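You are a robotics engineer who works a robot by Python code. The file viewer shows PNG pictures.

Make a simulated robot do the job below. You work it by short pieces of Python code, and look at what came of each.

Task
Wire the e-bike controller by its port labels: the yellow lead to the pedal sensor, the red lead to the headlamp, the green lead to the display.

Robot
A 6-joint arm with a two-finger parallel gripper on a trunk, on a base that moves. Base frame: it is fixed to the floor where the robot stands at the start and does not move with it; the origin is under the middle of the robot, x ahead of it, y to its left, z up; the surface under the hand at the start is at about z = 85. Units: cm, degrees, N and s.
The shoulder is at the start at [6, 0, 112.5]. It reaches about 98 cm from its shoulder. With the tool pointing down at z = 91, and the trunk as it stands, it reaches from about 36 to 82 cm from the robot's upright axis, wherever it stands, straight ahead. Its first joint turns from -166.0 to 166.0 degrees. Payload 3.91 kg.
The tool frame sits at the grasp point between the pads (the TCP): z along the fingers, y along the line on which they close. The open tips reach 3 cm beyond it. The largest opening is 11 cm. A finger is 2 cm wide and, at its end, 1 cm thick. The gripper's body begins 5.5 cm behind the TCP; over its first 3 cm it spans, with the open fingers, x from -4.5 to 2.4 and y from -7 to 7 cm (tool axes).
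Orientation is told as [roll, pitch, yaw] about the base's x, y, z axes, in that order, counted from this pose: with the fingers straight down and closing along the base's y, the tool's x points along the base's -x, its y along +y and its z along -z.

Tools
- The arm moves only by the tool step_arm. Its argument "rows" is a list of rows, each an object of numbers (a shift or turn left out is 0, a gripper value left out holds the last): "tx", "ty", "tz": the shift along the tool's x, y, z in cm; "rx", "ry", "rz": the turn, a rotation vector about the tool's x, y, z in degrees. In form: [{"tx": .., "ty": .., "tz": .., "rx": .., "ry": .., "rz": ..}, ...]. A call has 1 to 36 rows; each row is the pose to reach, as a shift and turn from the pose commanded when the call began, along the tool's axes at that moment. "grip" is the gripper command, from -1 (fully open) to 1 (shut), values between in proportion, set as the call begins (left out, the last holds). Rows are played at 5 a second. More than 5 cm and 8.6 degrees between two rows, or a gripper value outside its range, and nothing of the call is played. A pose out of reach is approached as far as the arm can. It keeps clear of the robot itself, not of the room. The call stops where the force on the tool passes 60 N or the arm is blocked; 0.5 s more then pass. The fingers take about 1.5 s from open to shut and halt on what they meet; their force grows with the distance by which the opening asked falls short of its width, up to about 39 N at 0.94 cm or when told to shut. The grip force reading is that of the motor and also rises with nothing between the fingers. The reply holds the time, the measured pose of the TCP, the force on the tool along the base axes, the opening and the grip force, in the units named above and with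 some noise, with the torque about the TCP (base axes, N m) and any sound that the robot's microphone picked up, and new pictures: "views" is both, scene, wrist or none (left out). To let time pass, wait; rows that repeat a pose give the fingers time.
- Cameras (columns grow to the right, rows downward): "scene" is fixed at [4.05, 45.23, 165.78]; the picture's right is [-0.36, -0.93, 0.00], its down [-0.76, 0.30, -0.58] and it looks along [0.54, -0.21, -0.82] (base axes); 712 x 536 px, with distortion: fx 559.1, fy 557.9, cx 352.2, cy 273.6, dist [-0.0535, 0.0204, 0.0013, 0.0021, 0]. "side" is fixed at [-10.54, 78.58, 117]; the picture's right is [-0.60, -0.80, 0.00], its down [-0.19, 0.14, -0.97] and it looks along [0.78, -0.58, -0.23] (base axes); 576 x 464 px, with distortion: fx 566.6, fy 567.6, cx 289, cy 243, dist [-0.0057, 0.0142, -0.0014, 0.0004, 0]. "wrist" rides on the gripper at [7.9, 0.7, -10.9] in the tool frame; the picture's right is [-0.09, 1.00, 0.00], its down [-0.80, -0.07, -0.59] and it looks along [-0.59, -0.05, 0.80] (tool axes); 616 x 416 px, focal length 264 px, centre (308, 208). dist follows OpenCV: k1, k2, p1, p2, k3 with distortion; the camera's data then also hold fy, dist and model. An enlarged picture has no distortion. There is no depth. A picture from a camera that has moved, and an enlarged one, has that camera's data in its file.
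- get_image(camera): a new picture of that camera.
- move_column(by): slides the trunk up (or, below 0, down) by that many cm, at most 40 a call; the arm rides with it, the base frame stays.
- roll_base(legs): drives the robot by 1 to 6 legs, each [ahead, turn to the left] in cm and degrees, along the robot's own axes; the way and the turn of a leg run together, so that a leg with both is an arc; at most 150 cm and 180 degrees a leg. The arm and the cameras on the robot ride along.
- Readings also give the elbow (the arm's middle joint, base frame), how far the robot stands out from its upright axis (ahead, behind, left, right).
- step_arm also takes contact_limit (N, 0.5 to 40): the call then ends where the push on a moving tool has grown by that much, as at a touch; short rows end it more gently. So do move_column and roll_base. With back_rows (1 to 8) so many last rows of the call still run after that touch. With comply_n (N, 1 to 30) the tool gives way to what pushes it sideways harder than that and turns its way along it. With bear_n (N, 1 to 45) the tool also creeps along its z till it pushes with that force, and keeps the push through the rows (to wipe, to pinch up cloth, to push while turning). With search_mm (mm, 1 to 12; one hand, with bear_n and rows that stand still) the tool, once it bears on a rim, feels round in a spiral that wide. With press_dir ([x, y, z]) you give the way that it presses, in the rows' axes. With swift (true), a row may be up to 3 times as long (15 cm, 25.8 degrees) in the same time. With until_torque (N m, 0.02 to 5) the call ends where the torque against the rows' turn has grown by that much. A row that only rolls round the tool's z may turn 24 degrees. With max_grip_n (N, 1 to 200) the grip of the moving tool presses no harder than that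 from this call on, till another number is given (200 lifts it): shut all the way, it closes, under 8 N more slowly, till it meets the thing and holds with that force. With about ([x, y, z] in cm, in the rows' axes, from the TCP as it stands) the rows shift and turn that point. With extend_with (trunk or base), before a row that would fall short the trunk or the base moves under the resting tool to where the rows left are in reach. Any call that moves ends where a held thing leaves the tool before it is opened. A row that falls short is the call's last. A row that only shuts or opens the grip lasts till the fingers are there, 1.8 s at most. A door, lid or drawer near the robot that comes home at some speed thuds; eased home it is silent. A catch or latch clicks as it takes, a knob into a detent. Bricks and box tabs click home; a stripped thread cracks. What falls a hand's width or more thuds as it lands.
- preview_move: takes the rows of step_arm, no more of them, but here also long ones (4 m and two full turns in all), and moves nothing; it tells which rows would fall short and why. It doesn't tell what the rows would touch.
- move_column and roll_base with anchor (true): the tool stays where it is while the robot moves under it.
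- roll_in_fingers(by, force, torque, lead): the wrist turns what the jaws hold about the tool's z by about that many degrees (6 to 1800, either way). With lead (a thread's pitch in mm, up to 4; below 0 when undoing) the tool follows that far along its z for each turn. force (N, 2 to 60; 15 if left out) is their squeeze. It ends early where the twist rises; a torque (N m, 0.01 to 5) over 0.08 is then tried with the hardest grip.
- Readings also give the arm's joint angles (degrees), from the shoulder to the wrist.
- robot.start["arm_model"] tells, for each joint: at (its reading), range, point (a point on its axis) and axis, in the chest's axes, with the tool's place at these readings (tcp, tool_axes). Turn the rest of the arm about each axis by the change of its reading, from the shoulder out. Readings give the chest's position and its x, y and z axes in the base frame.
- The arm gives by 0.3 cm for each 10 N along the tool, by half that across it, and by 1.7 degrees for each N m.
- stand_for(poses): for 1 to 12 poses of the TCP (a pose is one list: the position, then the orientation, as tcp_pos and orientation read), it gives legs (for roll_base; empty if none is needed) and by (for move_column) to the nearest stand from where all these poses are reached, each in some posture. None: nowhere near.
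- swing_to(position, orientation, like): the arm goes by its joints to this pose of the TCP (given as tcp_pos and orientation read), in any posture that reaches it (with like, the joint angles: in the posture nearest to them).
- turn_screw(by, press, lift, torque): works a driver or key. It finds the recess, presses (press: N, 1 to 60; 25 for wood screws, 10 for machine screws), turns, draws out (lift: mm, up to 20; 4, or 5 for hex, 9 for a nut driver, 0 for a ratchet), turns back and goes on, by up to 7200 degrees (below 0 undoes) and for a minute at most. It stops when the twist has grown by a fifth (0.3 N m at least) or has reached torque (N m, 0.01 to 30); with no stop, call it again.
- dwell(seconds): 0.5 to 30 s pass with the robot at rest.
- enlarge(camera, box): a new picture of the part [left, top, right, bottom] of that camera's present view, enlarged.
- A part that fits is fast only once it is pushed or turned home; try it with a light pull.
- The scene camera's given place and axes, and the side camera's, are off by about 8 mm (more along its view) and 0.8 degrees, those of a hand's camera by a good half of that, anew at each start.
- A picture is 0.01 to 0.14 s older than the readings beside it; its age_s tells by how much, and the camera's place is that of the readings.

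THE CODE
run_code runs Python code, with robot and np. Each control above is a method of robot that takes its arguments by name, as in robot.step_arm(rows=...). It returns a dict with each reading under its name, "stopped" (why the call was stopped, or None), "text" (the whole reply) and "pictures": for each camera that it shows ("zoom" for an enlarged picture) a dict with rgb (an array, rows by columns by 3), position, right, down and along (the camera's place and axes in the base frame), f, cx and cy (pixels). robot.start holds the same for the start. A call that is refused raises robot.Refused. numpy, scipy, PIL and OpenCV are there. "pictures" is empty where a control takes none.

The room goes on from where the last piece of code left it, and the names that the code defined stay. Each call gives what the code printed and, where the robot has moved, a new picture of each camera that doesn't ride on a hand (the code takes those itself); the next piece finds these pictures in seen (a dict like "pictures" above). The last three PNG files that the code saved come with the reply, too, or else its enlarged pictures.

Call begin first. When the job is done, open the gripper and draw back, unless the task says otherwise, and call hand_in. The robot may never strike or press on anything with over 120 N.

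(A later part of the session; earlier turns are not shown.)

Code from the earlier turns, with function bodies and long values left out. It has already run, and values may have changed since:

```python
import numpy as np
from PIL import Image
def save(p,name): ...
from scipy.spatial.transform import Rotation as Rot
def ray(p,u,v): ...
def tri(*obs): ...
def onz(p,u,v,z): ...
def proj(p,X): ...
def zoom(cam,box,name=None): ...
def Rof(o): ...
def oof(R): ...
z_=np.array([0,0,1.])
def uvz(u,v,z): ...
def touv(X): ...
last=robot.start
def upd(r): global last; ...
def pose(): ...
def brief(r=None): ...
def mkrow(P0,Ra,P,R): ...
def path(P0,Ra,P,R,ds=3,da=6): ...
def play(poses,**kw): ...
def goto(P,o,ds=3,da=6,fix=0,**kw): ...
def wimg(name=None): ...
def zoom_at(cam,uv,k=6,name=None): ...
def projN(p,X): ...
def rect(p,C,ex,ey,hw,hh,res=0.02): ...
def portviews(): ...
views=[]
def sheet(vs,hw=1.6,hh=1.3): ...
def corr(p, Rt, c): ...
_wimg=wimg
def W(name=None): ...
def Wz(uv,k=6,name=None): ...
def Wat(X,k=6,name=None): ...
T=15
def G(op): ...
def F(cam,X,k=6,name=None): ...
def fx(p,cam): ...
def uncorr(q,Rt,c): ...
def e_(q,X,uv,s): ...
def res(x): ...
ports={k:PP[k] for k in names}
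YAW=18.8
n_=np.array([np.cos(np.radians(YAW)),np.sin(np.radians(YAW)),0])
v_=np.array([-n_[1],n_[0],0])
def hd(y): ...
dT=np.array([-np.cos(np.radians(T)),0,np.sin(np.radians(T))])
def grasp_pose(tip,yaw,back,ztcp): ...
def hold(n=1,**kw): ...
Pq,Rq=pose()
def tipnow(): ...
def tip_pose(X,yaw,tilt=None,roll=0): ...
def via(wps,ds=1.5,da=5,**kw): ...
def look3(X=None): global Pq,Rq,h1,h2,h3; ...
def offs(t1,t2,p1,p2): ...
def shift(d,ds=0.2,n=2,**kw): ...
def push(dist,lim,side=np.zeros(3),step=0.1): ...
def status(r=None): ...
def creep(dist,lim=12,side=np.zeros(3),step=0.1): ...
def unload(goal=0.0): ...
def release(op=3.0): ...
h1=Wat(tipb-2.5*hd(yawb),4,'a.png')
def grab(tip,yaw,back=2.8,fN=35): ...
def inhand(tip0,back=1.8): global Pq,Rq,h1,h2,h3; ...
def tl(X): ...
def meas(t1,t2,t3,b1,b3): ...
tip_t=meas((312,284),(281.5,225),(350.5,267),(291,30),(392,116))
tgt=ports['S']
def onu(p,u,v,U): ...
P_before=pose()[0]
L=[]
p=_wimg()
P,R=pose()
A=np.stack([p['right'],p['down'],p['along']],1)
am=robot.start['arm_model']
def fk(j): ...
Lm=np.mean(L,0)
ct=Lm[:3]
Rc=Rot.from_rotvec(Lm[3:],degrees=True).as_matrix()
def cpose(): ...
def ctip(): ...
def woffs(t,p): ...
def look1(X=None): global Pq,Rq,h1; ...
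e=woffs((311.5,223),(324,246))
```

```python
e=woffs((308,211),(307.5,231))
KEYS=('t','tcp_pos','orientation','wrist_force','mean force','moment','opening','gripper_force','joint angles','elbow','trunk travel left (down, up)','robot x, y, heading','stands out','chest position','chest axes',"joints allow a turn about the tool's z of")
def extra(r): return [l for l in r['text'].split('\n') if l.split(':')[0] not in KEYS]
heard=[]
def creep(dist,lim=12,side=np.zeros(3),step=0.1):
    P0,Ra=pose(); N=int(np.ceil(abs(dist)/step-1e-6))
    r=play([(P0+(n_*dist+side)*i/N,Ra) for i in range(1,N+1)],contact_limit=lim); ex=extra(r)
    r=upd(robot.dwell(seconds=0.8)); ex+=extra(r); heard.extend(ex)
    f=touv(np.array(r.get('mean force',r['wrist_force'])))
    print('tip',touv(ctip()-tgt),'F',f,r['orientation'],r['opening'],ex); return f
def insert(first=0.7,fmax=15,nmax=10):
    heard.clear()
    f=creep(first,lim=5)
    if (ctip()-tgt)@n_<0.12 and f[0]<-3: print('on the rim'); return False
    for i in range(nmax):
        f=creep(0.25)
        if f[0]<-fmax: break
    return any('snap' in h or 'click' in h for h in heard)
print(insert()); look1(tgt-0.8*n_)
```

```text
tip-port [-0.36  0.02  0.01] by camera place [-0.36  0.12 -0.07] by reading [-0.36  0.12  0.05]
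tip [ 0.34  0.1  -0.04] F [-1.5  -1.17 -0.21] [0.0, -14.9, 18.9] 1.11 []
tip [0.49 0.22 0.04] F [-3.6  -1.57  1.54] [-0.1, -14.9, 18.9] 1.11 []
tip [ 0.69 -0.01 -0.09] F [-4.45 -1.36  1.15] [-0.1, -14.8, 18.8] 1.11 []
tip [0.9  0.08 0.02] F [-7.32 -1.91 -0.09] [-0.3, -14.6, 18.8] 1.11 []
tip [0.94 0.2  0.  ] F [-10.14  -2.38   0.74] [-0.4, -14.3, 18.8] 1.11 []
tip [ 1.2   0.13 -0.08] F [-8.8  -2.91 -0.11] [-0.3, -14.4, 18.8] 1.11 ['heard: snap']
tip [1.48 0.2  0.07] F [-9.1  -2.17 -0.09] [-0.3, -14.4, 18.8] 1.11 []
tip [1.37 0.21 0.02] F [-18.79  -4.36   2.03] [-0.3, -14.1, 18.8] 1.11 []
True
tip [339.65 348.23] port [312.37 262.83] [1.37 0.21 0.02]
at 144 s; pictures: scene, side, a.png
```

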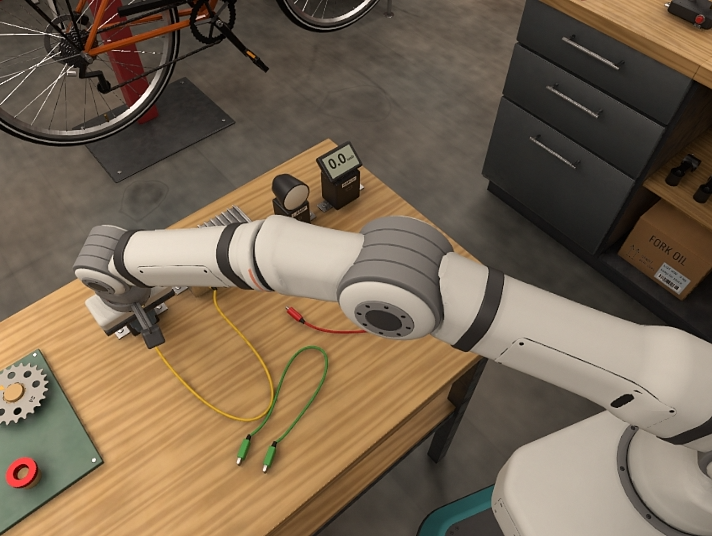

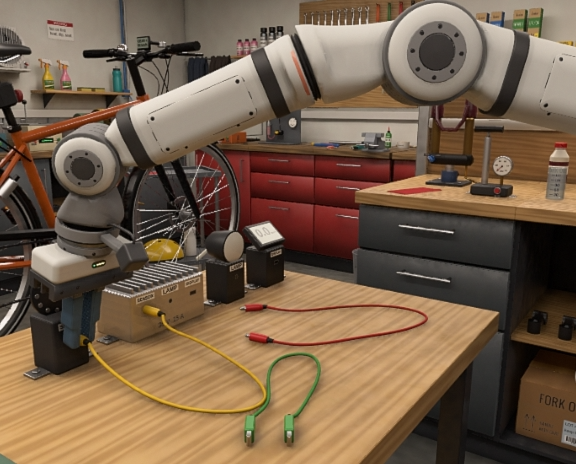

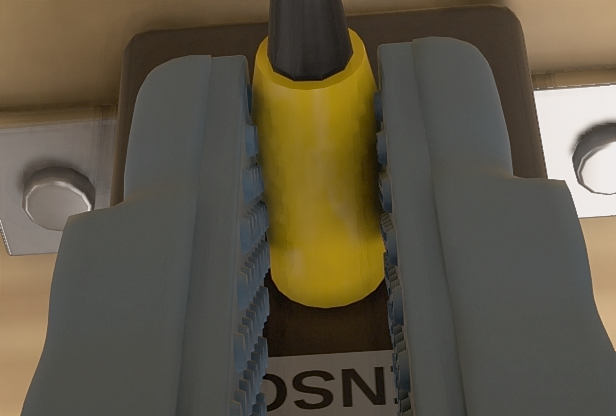

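```python
def finish():
    unload(0); unload(3); creep(0.2); unload(-1); release()
finish()
via([(uvz(60,25,102),Rof([0,-T,YAW])),(uvz(55,10,101),Rof([0,-T,30]))],ds=3,da=7); upd(robot.dwell(seconds=0.5)); brief()
F('side',ports['S'],6,'a.png'); w=W('b.png'); h2=F('side',uvz(64,12,85.6),5,'c.png')
```

```text
tip [1.4  0.22 0.08] F [-10.57  -3.16  -0.02] [-0.4, -14.3, 18.8] 1.11 []
tip [1.42 0.14 0.01] F [-4.33 -1.74 -0.35] [-0.2, -14.7, 18.8] 1.11 []
tip [ 1.36  0.27 -0.02] F [-0.48 -0.73 -0.09] [-0.1, -14.9, 18.9] 1.11 []
tip [ 1.36  0.28 -0.01] F [ 1.44 -1.65  0.82] [-0.2, -15.0, 18.9] 1.11 []
tip [1.39 0.15 0.03] F [ 3.7  -0.14  0.62] [-0.1, -15.1, 18.9] 1.11 []
tip [1.42 0.11 0.04] F [-0.14 -0.49  0.91] [-0.2, -14.9, 18.9] 1.11 []
t 156.1 pos [54.55, 58.82, 97.05] ori [-0.1, -15.0, 18.9] F [-0.5, -0.4, 0.5] open 3.02 gf 0.1 stop None j [-52.7, 60.4, 0.0, 54.4, -10.6, 53.1, 39.3]
t 159.5 pos [48.98, 27.32, 100.78] ori [0.2, -14.9, 30.0] F [0.9, 0.4, -0.1] open 3.02 gf 0.1 stop None j [-32.8, 24.2, 0.0, 117.6, -1.4, 23.4, 4.0]
at 159 s; pictures: scene, side, a.png, b.png, c.png
```

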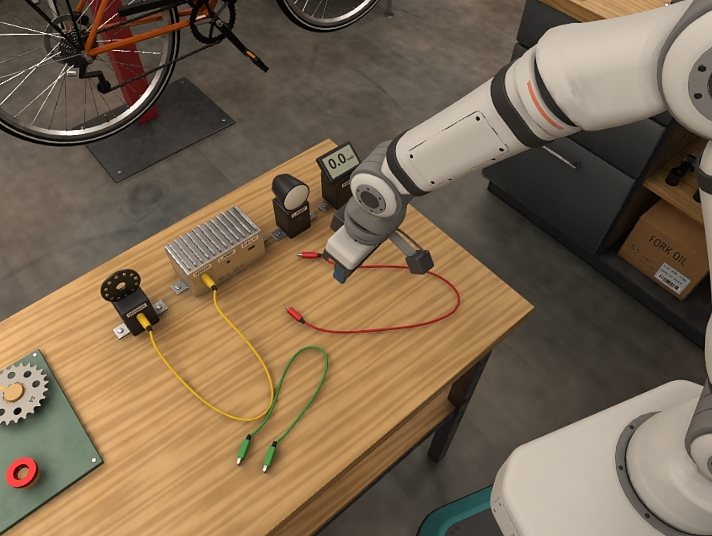

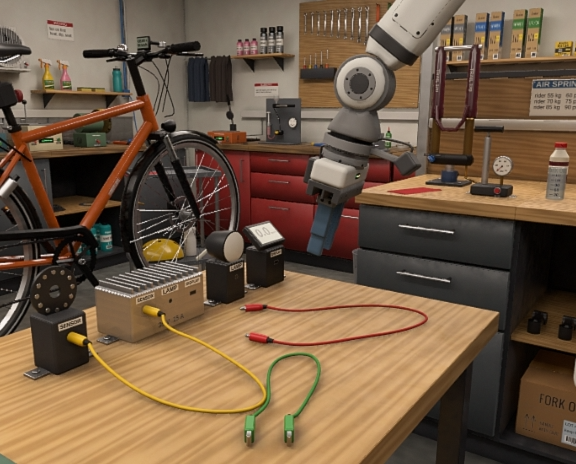

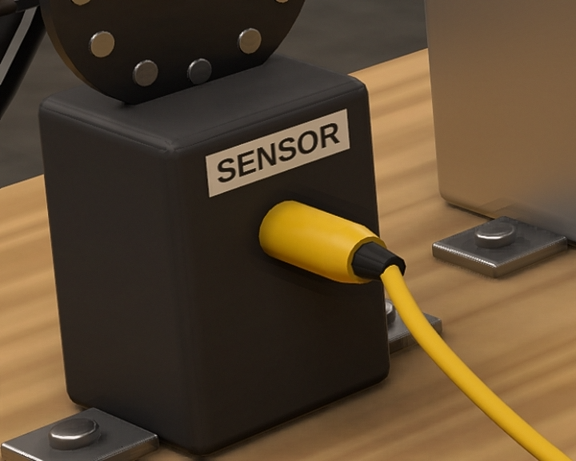

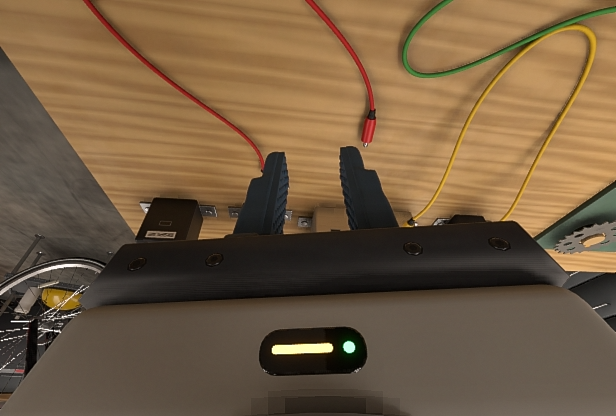

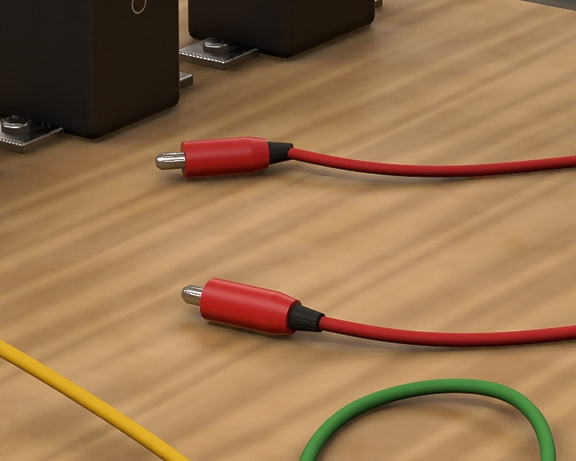

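```python
h3=F('scene',uvz(64,12,85.6),6,'a.png')
for nm,(t,f,b) in {'r2':((183,294),(204,299),(322,322)),'r1':((157,161),(185,159),(291,151))}.items():
    A=onz(h2,*t,85.6);B=onz(h2,*b,85.6);print(nm,A,onz(h2,*f,85.6),B,projN(h3,A),projN(h3,B))
```

```text
r2 [54.32 37.34 85.6 ] [53.64 37.05 85.6 ] [50.24 35.27 85.6 ] [206.34 389.89] [321.1  482.06]
r1 [64.45 31.9  85.6 ] [64.07 31.05 85.6 ] [62.64 27.76 85.6 ] [277.28  72.62] [425.02  77.22]
at 159 s; pictures: a.png
```

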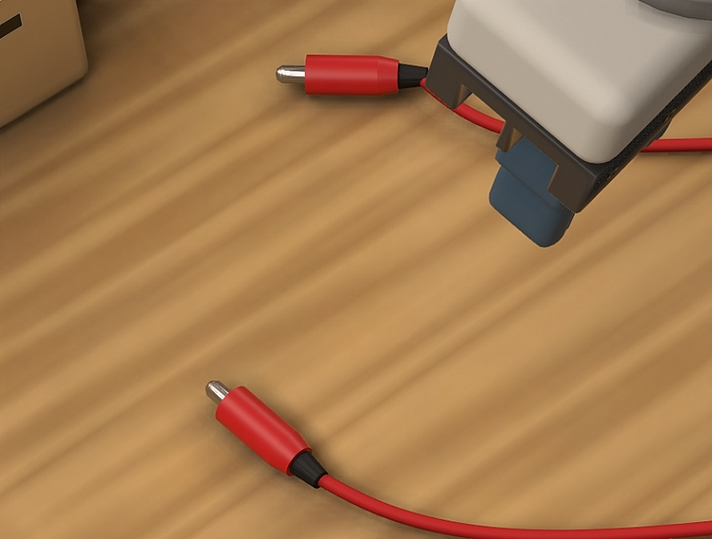

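```python
A=tri((h2,183,294),(h3,209,385)); B=tri((h2,322,322),(h3,322,480)); print(A,B)
A1=tri((h2,157,161),(h3,277,74)); B1=tri((h2,291,151),(h3,427,76)); print(A1,B1)
print('dia',np.linalg.norm(onz(h3,340,55,85.57)-onz(h3,340,95,85.57)))
tipr=A[0].copy(); tipr[2]=85.57; d=A[0]-B[0]; yawr=np.degrees(np.arctan2(d[1],d[0])); print(yawr)
Pg,Rg=grasp_pose(tipr,yawr,2.42,88.2)
goto(Pg+6*z_,Rg); goto(Pg+2.5*z_,Rg,ds=0.7); upd(robot.dwell(seconds=0.5)); brief()
h1=Wat(tipr-2.3*hd(yawr),4,'a.png'); print(projN(h1,tipr),projN(h1,B[0]))
```

```text
(array([54.52, 37.21, 85.5 ]), array([0., 0.])) (array([50.32, 35.21, 85.56]), array([0., 0.]))
(array([64.39, 31.93, 85.62]), array([0.01, 0.01])) (array([62.71, 27.69, 85.56]), array([0.02, 0.02]))
dia 1.5407011057544642
25.45040614177586
t 162.6 pos [51.58, 35.84, 90.76] ori [0.1, -15.0, 25.7] F [-0.7, 0.0, 0.2] open 3.02 gf 0.1 stop None j [-39.4, 42.1, 0.0, 105.1, -11.0, 18.5, 23.6]
[316.8  314.13] [298.84  76.18]
at 163 s; pictures: scene, side, a.png
```

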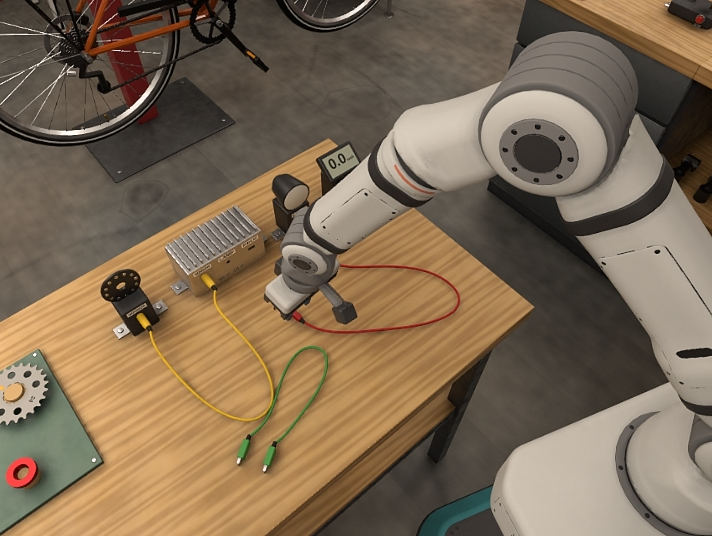

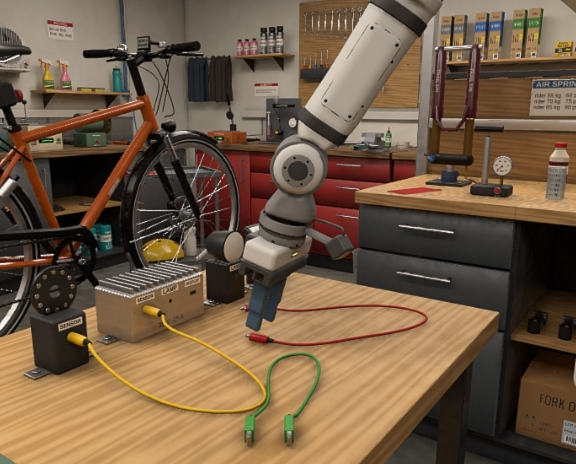

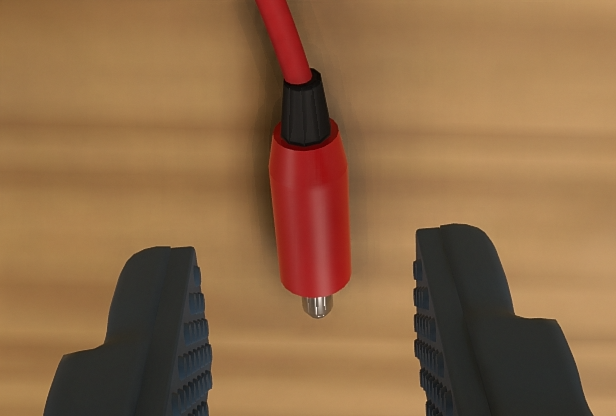

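```python
tipr=onz(h1,318,315,85.57); bkr=onz(h1,301.5,80,85.57); d=tipr-bkr; yawr=np.degrees(np.arctan2(d[1],d[0])); print(tipr,yawr)
def inhand(tip0,Lp=4.6,back=1.8):
    global h1,h2,h3,Pq,Rq
    upd(robot.dwell(seconds=0.5)); brief(); Pq,Rq=cpose(); X=Pq+Rq@tip0
    h1=Wat(Pq+Rq@(tip0-back*dT),4,'a.png'); h2=F('side',X,6,'b.png'); h3=F('scene',X,6,'c.png')
    for h in (h1,h2,h3): print(projN(h,X),projN(h,X-Lp*(Rq@dT)))
if grab(tipr,yawr,2.42):
    tip_t=np.array([0,0,2.72])+2.42*dT
    P0,Ra=pose(); via([(P0+2*z_,Ra),(P0+4*z_,Rof([0,-T,55]))],ds=0.7); inhand(tip_t)
```

```text
[54.53 37.24 85.57] 25.276336168966772
pre [ 0.23 -0.01  0.53] [0.0, -14.8, 25.2]
STOPPED stopped in row 10: the force on the tool changed by as much as was asked; the commanded pose now lies on the row's line, as far along as the tool got
down [-0.01  0.07 -0.01] [0.0, -14.8, 25.2]
t 168.9 pos [51.68, 35.94, 88.23] ori [0.0, -14.8, 25.2] F [1.2, 0.6, 0.5] open 1.11 gf 33.6 stop None j [-39.5, 45.2, 0.0, 104.5, -13.1, 16.2, 26.5]
t 171.6 pos [51.58, 35.93, 92.14] ori [-0.2, -14.9, 54.7] F [0.0, -0.7, 0.4] open 1.11 gf 33.4 stop None j [-36.7, 40.7, 0.0, 104.9, 12.8, 20.7, -29.4]
[312.82 285.83] [293.29  53.01]
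[288.17 229.82] [482.12 228.52]
[357.62 268.1 ] [518.66 302.05]
at 172 s; pictures: scene, side, a.png, b.png, c.png
```

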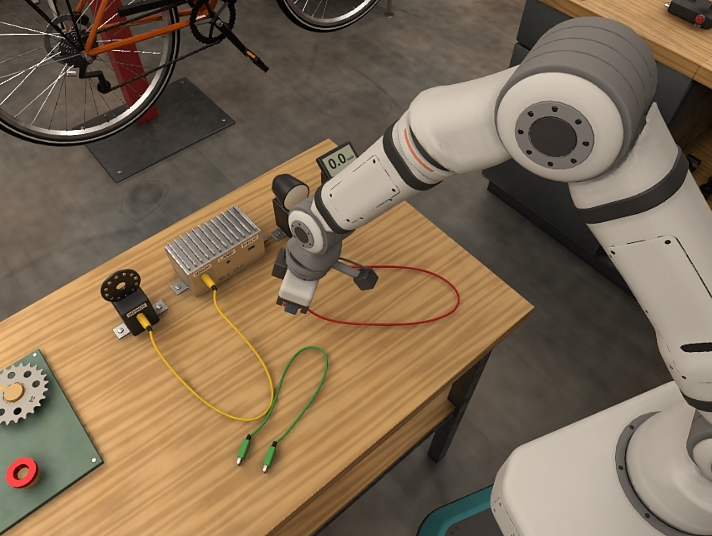

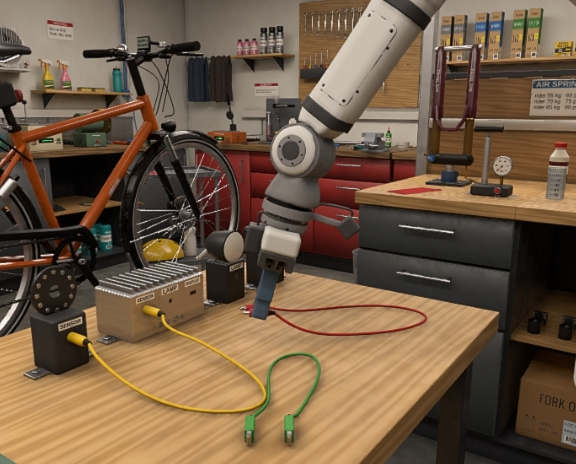

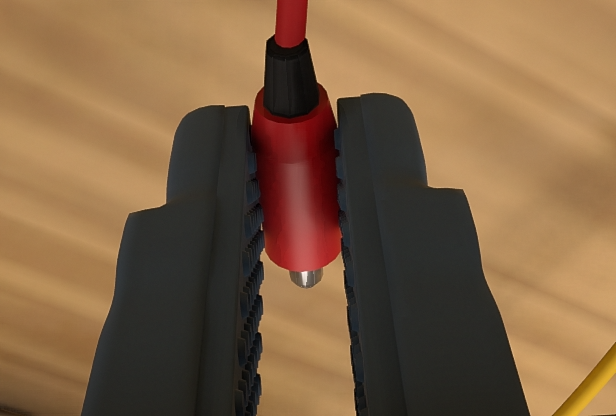

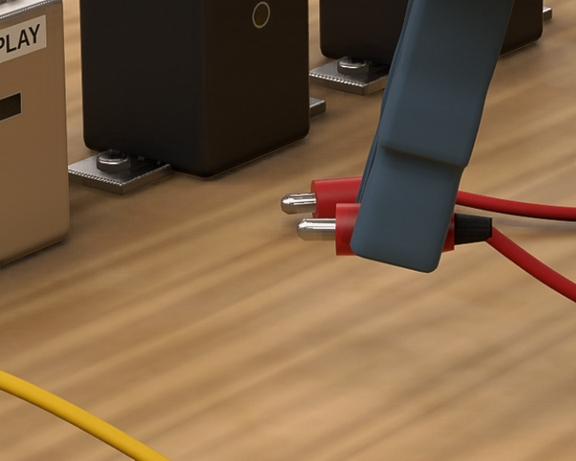

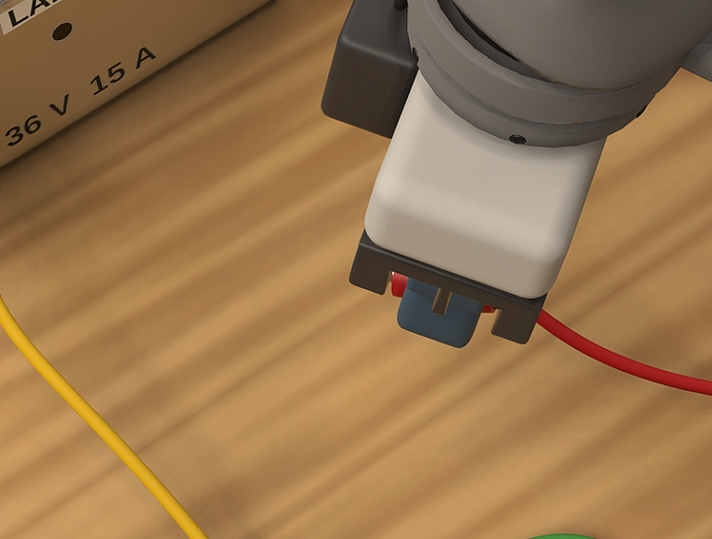

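```python
def meas2(t1,t2,b1,b2):
    tp=tri((h1,*t1),(h2,*t2)); bk=tri((h1,*b1),(h2,*b2)); d=tp[0]-bk[0]
    print('tip',tl(tp[0]),tp[1],'back',tl(bk[0]),bk[1],'len',np.linalg.norm(d),'dir',Rq.T@d/np.linalg.norm(d),'nom',dT)
    return tl(tp[0])
print(tip_t); tip_t=meas2((307,283),(297,229),(289,47),(492,227))
tgt=ports['cL']
def approach(dist=1.2):
    via([tip_pose(tgt-4*n_,YAW)],ds=1.2)
    via([tip_pose(tgt-dist*n_,YAW)],ds=0.5); upd(robot.dwell(seconds=0.6)); brief(); look1()
via([tip_pose(tgt-7*n_-1*v_,YAW+5)],ds=1.2); approach()
```

```text
[-2.34  0.    3.35]
tip [-2.17 -0.08  3.27] [0.04 0.04] back [ 2.28 -0.04  2.05] [0.05 0.05] len 4.620428753307272 dir [-0.96 -0.01  0.26] nom [-0.97  0.    0.26]
t 176.6 pos [60.34, 42.76, 91.99] ori [-0.2, -14.9, 18.7] F [0.1, -0.1, -1.0] open 1.11 gf 33.9 stop None j [-39.8, 52.9, 0.0, 78.8, -9.5, 35.0, 28.3]
tip [307.38 208.43] port [315.09 281.71] [-1.14 -0.02 -0.11]
at 177 s; pictures: scene, side, a.png
```

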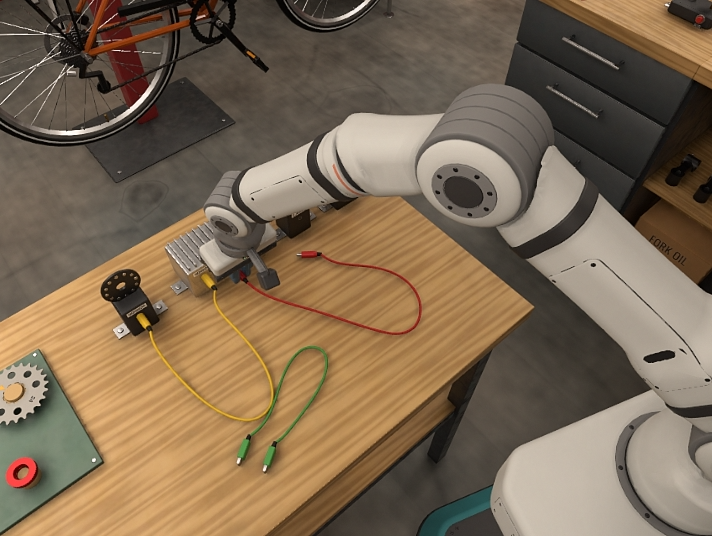

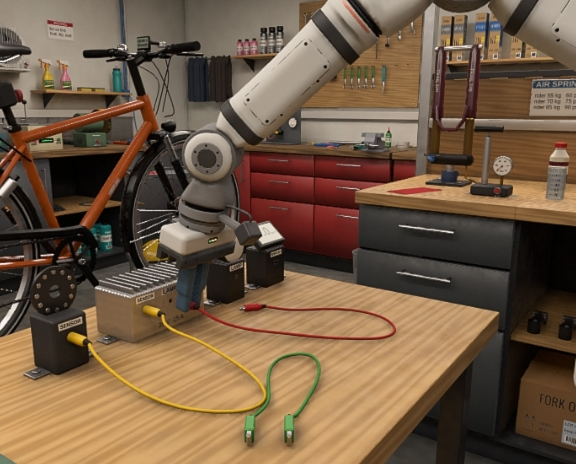

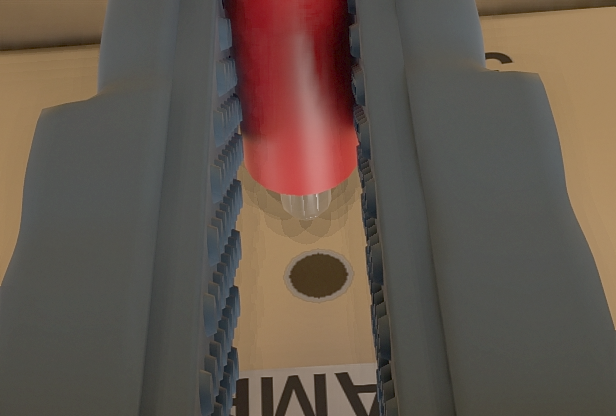

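```python
e=woffs((307,209),(318.5,275.5))
shift(-e-0.4*n_,n=1); upd(robot.dwell(seconds=0.6)); look1()
```

```text
tip-port [-1.14 -0.06 -0.02] by camera place [-1.14 -0.02 -0.11] by reading [-1.33 -0.08 -0.05]
tip [307.3  208.42] port [308.41 219.85] [-0.22  0.    0.03]
at 178 s; pictures: scene, side, a.png
```

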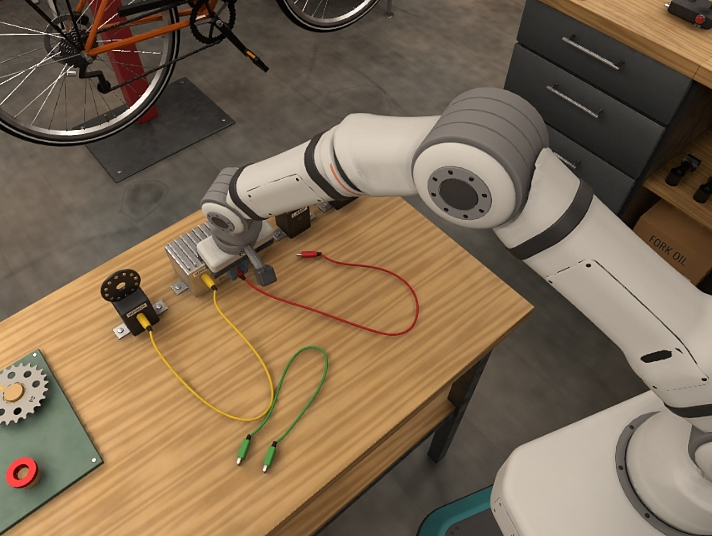

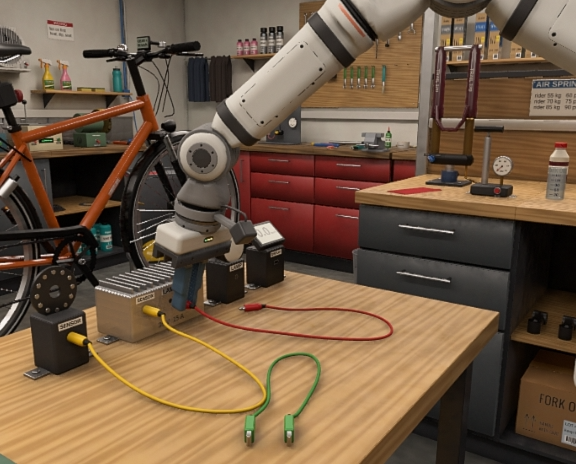

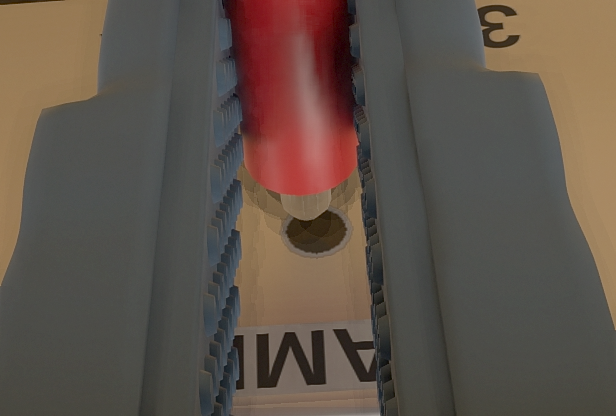

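```python
shift(0.07*v_,n=1); upd(robot.dwell(seconds=0.5))
print(insert(0.65)); look1(tgt-0.8*n_)
```

```text
tip [0.2  0.11 0.06] F [-3.27 -2.22  0.36] [-0.3, -14.6, 18.7] 1.11 []
tip [ 0.19  0.09 -0.01] F [-6.1  -1.98 -0.14] [-0.3, -14.5, 18.7] 1.11 []
tip [ 0.36  0.12 -0.06] F [-8.55 -2.76  0.58] [-0.4, -14.3, 18.6] 1.11 []
tip [ 0.56  0.07 -0.01] F [-11.35  -2.87   1.68] [-0.4, -14.1, 18.6] 1.11 []
tip [1.07 0.11 0.02] F [-10.34  -2.79   1.15] [-0.4, -14.2, 18.6] 1.11 ['heard: snap']
tip [1.02 0.07 0.09] F [-16.46  -0.82   1.29] [-0.3, -14.0, 18.8] 1.11 []
True
tip [328.   336.91] port [314.69 264.59] [1.02 0.07 0.09]
at 191 s; pictures: scene, side, a.png
```

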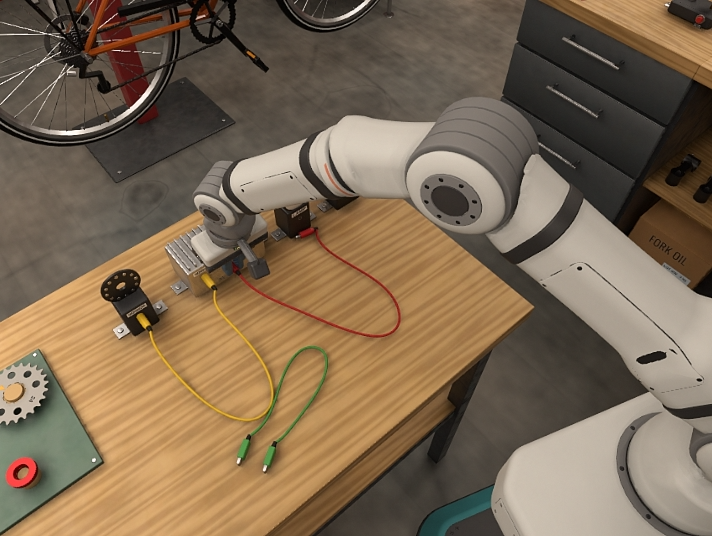

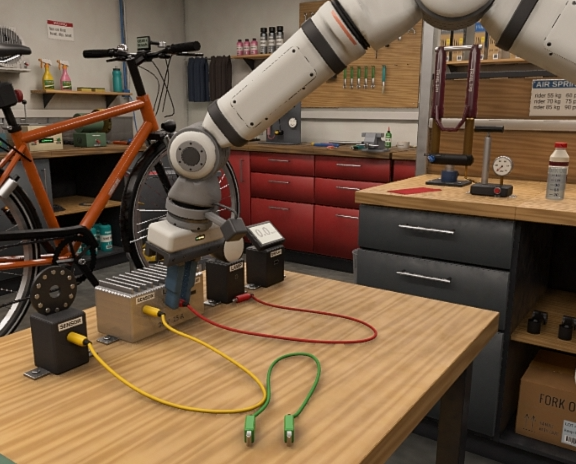

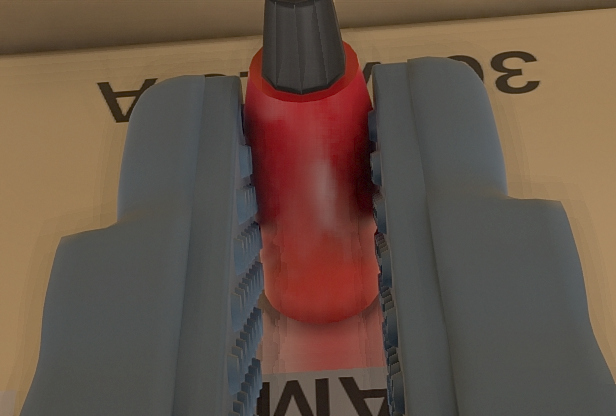

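```python
finish()
via([(uvz(62,16,101),Rof([0,-T,YAW])),(uvz(60,2,99),Rof([0,-T,YAW]))],ds=3,da=7); upd(robot.dwell(seconds=0.5)); brief()
w=W('a.png'); h2=F('side',uvz(72,6,86.5),5,'b.png'); h3=F('scene',uvz(70,6,85.6),5,'c.png')
```

```text
tip [ 0.86  0.09 -0.04] F [-7.93 -1.33  1.14] [-0.4, -14.4, 18.7] 1.11 []
tip [0.95 0.13 0.04] F [-3.91 -3.52  0.94] [-0.4, -14.7, 18.7] 1.11 []
tip [0.95 0.12 0.04] F [-2.29 -1.54 -1.19] [-0.3, -14.6, 18.7] 1.11 []
tip [0.95 0.13 0.04] F [-2.11 -1.82 -0.76] [-0.3, -14.6, 18.7] 1.11 []
tip [ 0.91  0.09 -0.01] F [ 1.32 -2.08  0.69] [-0.3, -14.8, 18.6] 1.11 []
tip [ 0.91  0.09 -0.01] F [ 3.17 -3.5   0.41] [-0.3, -14.9, 18.6] 1.11 []
tip [0.9  0.11 0.04] F [ 0.05 -3.46  0.87] [-0.4, -14.7, 18.6] 1.11 []
t 203.9 pos [60.14, 43.0, 96.93] ori [0.0, -15.2, 18.5] F [-0.4, 0.7, -1.1] open 3.04 gf 0.2 stop None j [-40.1, 48.4, 0.0, 79.1, -8.8, 38.6, 27.8]
t 206.7 pos [55.96, 20.77, 98.91] ori [-0.3, -15.0, 19.0] F [0.4, -0.1, 0.5] open 3.04 gf 0.0 stop None j [-23.1, 29.6, 0.0, 112.1, -3.3, 23.4, 6.9]
at 207 s; pictures: scene, side, a.png, b.png, c.png
```

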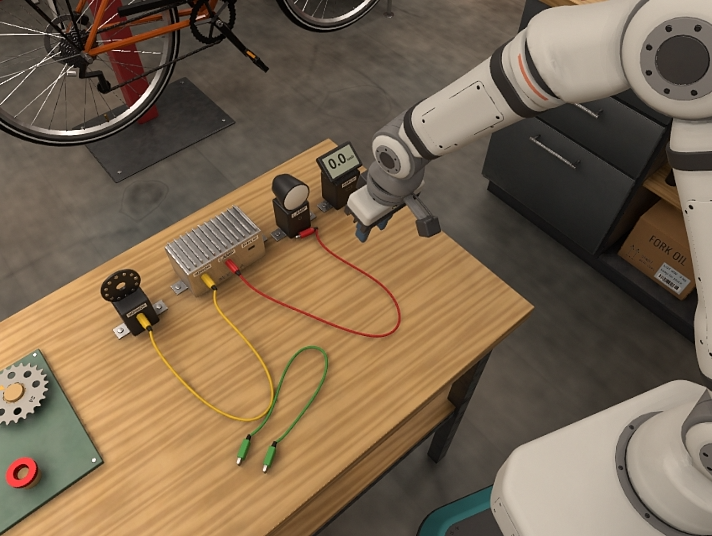

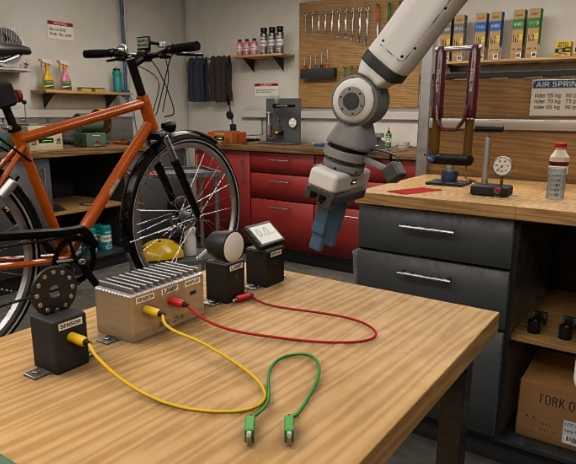

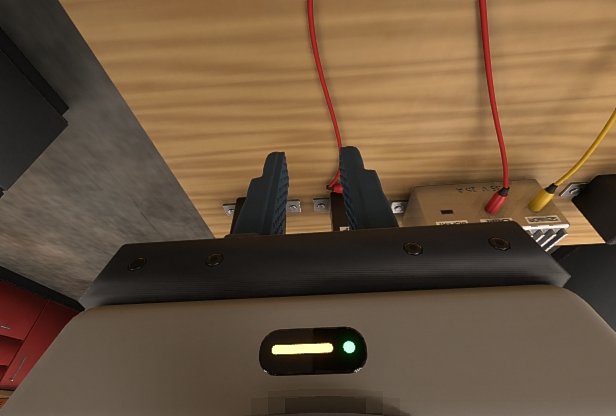

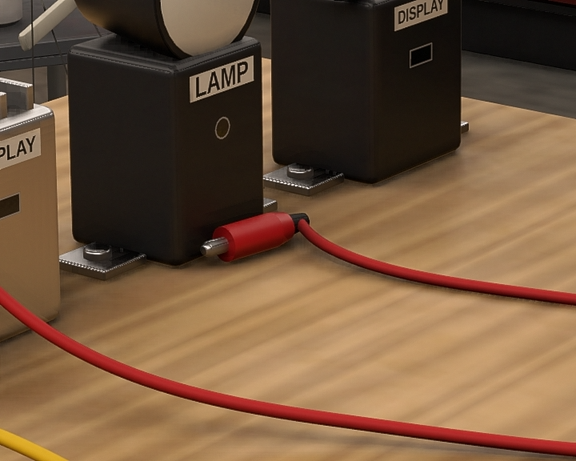

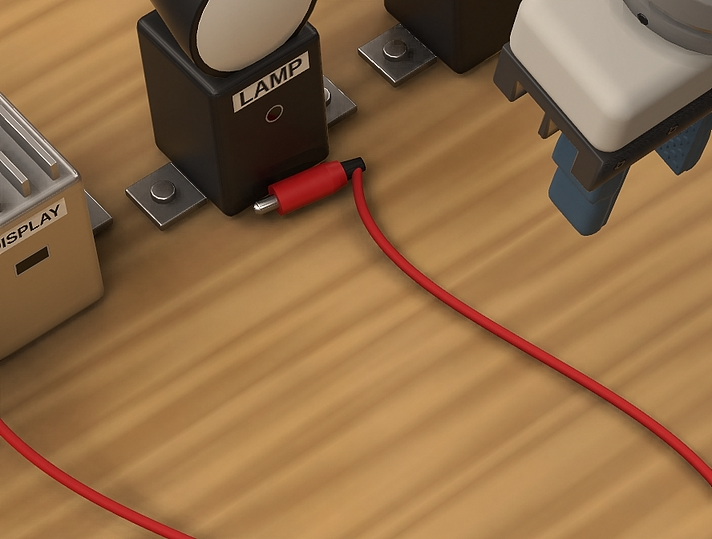

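```python
for a_,b_ in [((300,222),(357,170)),((330,249),(362,210)),((370,266),(390,255)),((410,276),(425,285)),((460,285),(480,322))]:
    print(touv(onz(h2,*a_,85.2)),touv(onz(h3,*b_,85.2)))
C=onz(h3,425,285,85.17); d=onz(h3,400,265,85.17)-onz(h3,455,306,85.17); yc=np.degrees(np.arctan2(d[1],d[0])); print(touv(C),yc)
Rk=Rof([0,-5,yc]); Pk=C-Rk@np.array([0,0,2.85]); print(Pk)
goto(Pk+5*z_,Rk,ds=1.5,grip=G(2.2)); goto(Pk+1.5*z_,Rk,ds=0.6,contact_limit=4); upd(robot.dwell(seconds=0.5)); brief()
h1=Wat(C,3,'a.png'); print(projN(h1,C)); h2=F('side',C+3*z_,4,'b.png')
```

```text
[74.62  2.03 85.2 ] [74.03  2.84 85.2 ]
[71.97  3.75 85.2 ] [72.36  3.91 85.2 ]
[69.78  4.37 85.2 ] [69.99  4.45 85.2 ]
[68.08  4.41 85.2 ] [68.04  4.35 85.2 ]
[66.2   4.18 85.2 ] [65.41  3.88 85.2 ]
[68.06  4.33 85.17] 25.861522868150814
[62.81 25.93 88.01]
t 210.8 pos [62.96, 25.91, 89.42] ori [-0.1, -5.0, 25.8] F [0.7, 0.2, -0.2] open 2.19 gf 0.2 stop None j [-24.5, 50.6, 0.0, 87.7, 0.2, 36.8, -1.3]
[307.07 207.98]
at 211 s; pictures: scene, side, a.png, b.png
```

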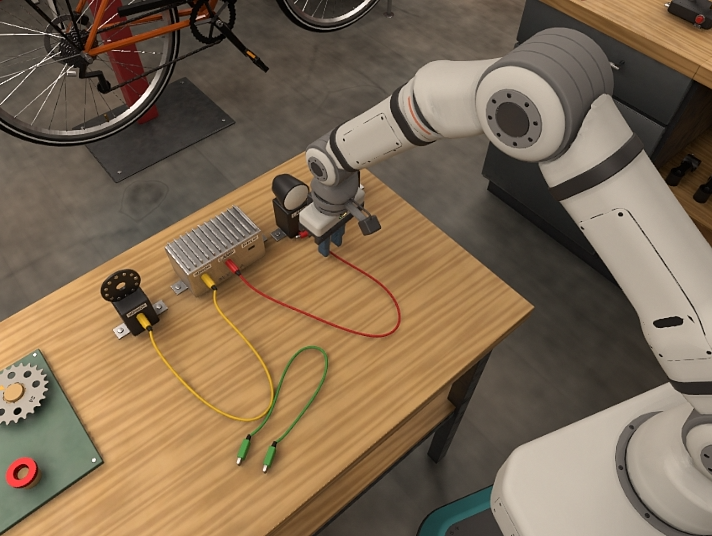

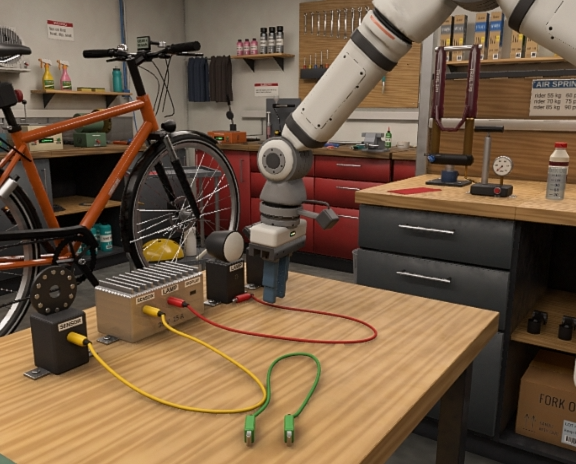

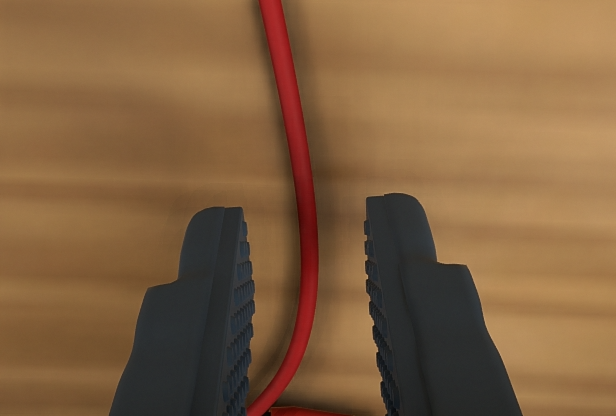

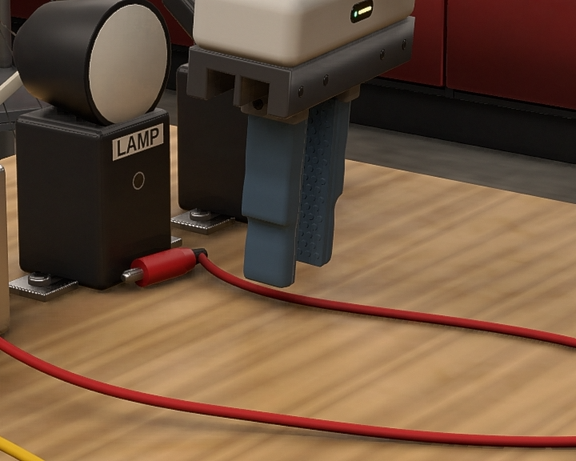

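```python
P0,Ra=pose(); play(path(P0,Ra,np.r_[P0[:2],87.7],Ra,ds=0.08),contact_limit=2.5); brief()
hold(7,grip=G(0.1),max_grip_n=12); brief()
P0,Ra=pose()
via([(P0+0.3*z_,Ra),(P0+0.3*z_-5*n_-0.7*v_,Ra)],ds=0.5,contact_limit=6); brief()
h2=F('side',C+1*z_,4,'b.png'); h1=Wat(pose()[0]-2.9*z_+2*n_,3,'a.png')
```

```text
STOPPED stopped in row 21: the force on the tool changed by as much as was asked; the commanded pose now lies on the row's line, as far along as the tool got
t 215.6 pos [62.73, 25.96, 88.01] ori [-0.1, -5.0, 25.8] F [-0.2, -0.4, -0.1] open 2.22 gf 0.0 stop stopped in row 21: the force on the tool changed by as much as was asked; the commanded pose now lies on the row's line, as far along as the tool got j [-24.5, 51.8, 0.0, 87.8, 0.2, 35.4, -1.3]
t 218.3 pos [62.76, 25.96, 88.02] ori [0.2, -4.9, 25.9] F [-0.5, 1.4, 1.1] open 0.36 gf 14.4 stop None j [-24.4, 51.8, 0.0, 87.8, 0.6, 35.5, -2.1]
t 221.1 pos [58.44, 23.65, 88.42] ori [0.2, -5.0, 25.9] F [0.0, 0.2, 0.3] open 0.36 gf 14.9 stop None j [-24.1, 46.6, 0.0, 99.0, 0.7, 29.4, -2.5]
at 221 s; pictures: scene, side, b.png, a.png
```

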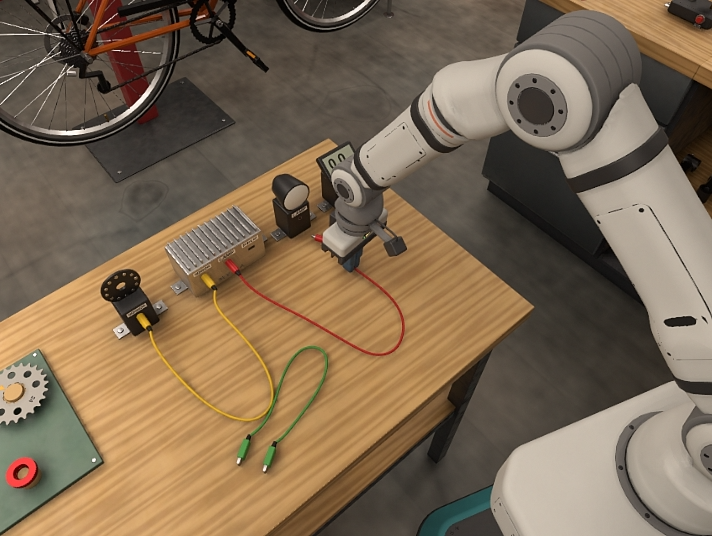

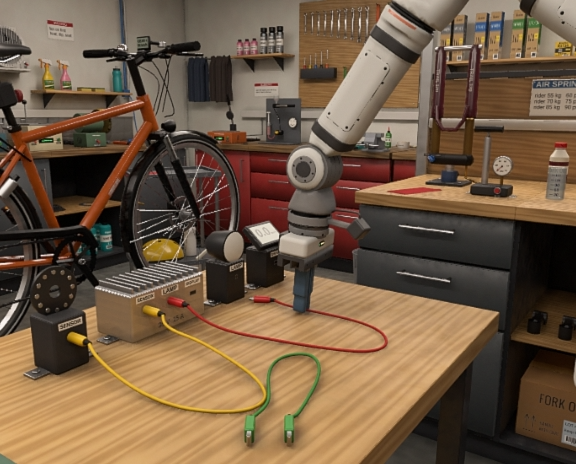

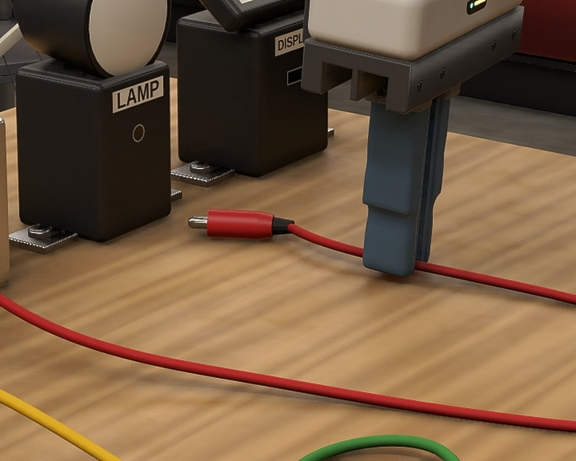

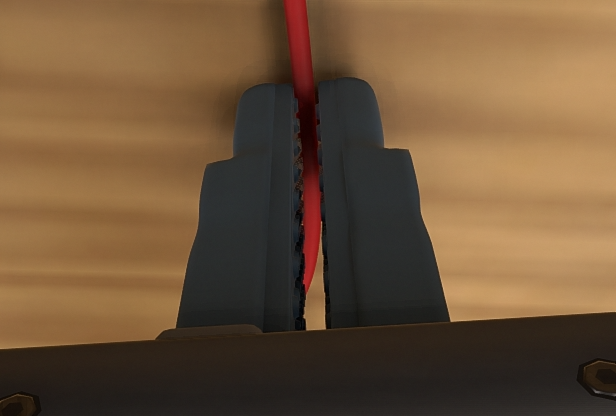

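```python
P0,Ra=pose()
via([(P0-9*n_-2.5*v_,Rof([0,-5,18]))],ds=0.5,contact_limit=6); brief()
P0,Ra=pose(); goto(P0-0.2*z_,Ra,ds=0.1,contact_limit=3)
hold(6,grip=G(1.2)); upd(robot.dwell(seconds=2)); brief()
X=pose()[0]-2.9*z_+6*n_
h2=F('side',X,5,'b.png'); h3=F('scene',X,5,'c.png')
```

```text
t 225.4 pos [50.58, 18.34, 88.28] ori [0.2, -5.1, 18.2] F [-0.3, -0.4, 0.3] open 0.36 gf 14.1 stop None j [-22.5, 39.0, 0.0, 117.4, -1.0, 18.5, 5.3]
t 230.2 pos [50.66, 18.33, 87.98] ori [0.2, -5.1, 18.2] F [-0.2, -0.3, -0.4] open 1.23 gf 0.1 stop None j [-22.5, 39.4, 0.0, 117.2, -1.0, 18.3, 5.3]
at 230 s; pictures: scene, side, b.png, c.png
```

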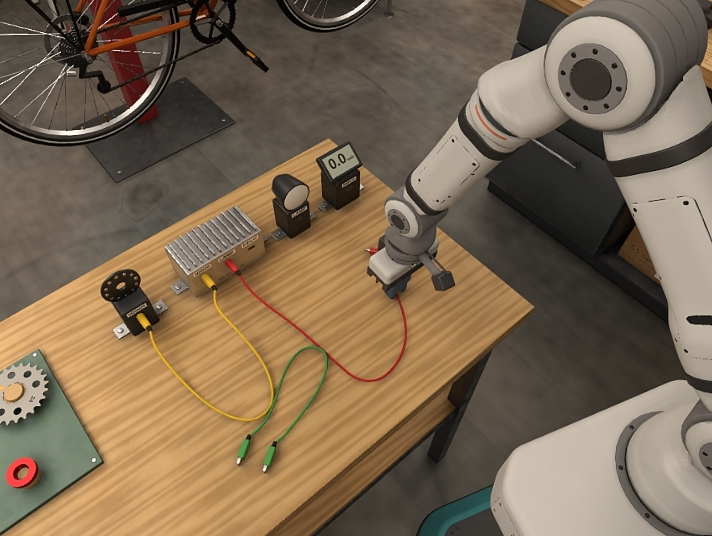

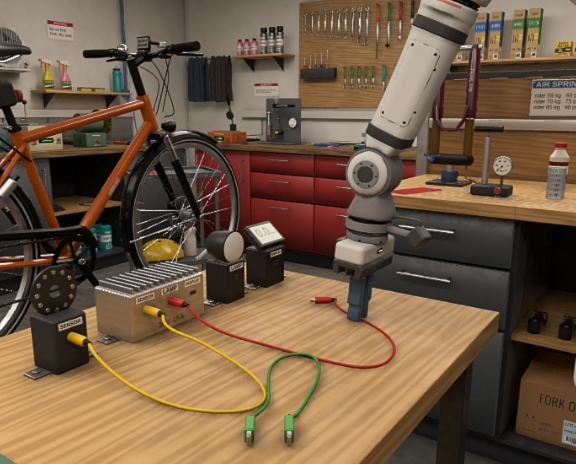

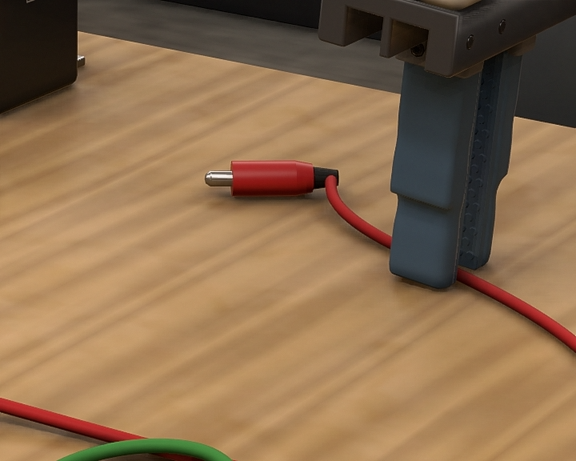

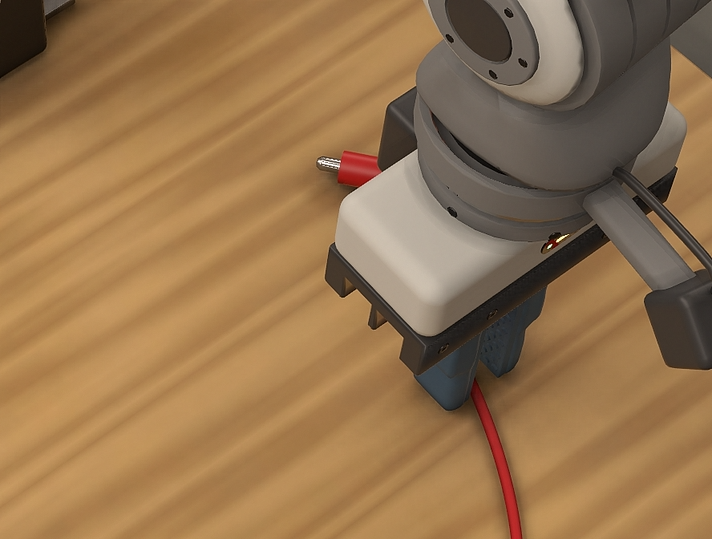

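```python
A=tri((h2,206,179),(h3,317,161)); B=onz(h2,338,177,85.57); print(A,B)
tipr=A[0].copy(); tipr[2]=85.57; d=tipr-B; yawr=np.degrees(np.arctan2(d[1],d[0])); print(yawr,touv(tipr))
Pg,Rg=grasp_pose(tipr,yawr,2.45,88.2)
P0,Ra=pose(); goto(P0+3.5*z_,Ra,ds=0.5,grip=G(3.0)); goto(Pg+3*z_,Rg,ds=1.5); upd(robot.dwell(seconds=1.5)); brief()
h1=Wat(tipr-2.3*hd(yawr),3,'a.png'); print(projN(h1,tipr),projN(h1,B))
```

```text
(array([61.13, 19.88, 85.53]), array([0.01, 0.01])) [58.49 16.12 85.57]
54.88193238915312 [64.28 -0.88 85.57]
t 235.2 pos [59.39, 16.97, 91.26] ori [-0.2, -14.8, 54.9] F [-0.1, 0.5, 0.3] open 3.05 gf 0.0 stop None j [-14.3, 40.7, 0.0, 107.1, 24.9, 22.6, -62.7]
[312.94 284.16] [301.58 113.3 ]
at 235 s; pictures: scene, side, a.png
```

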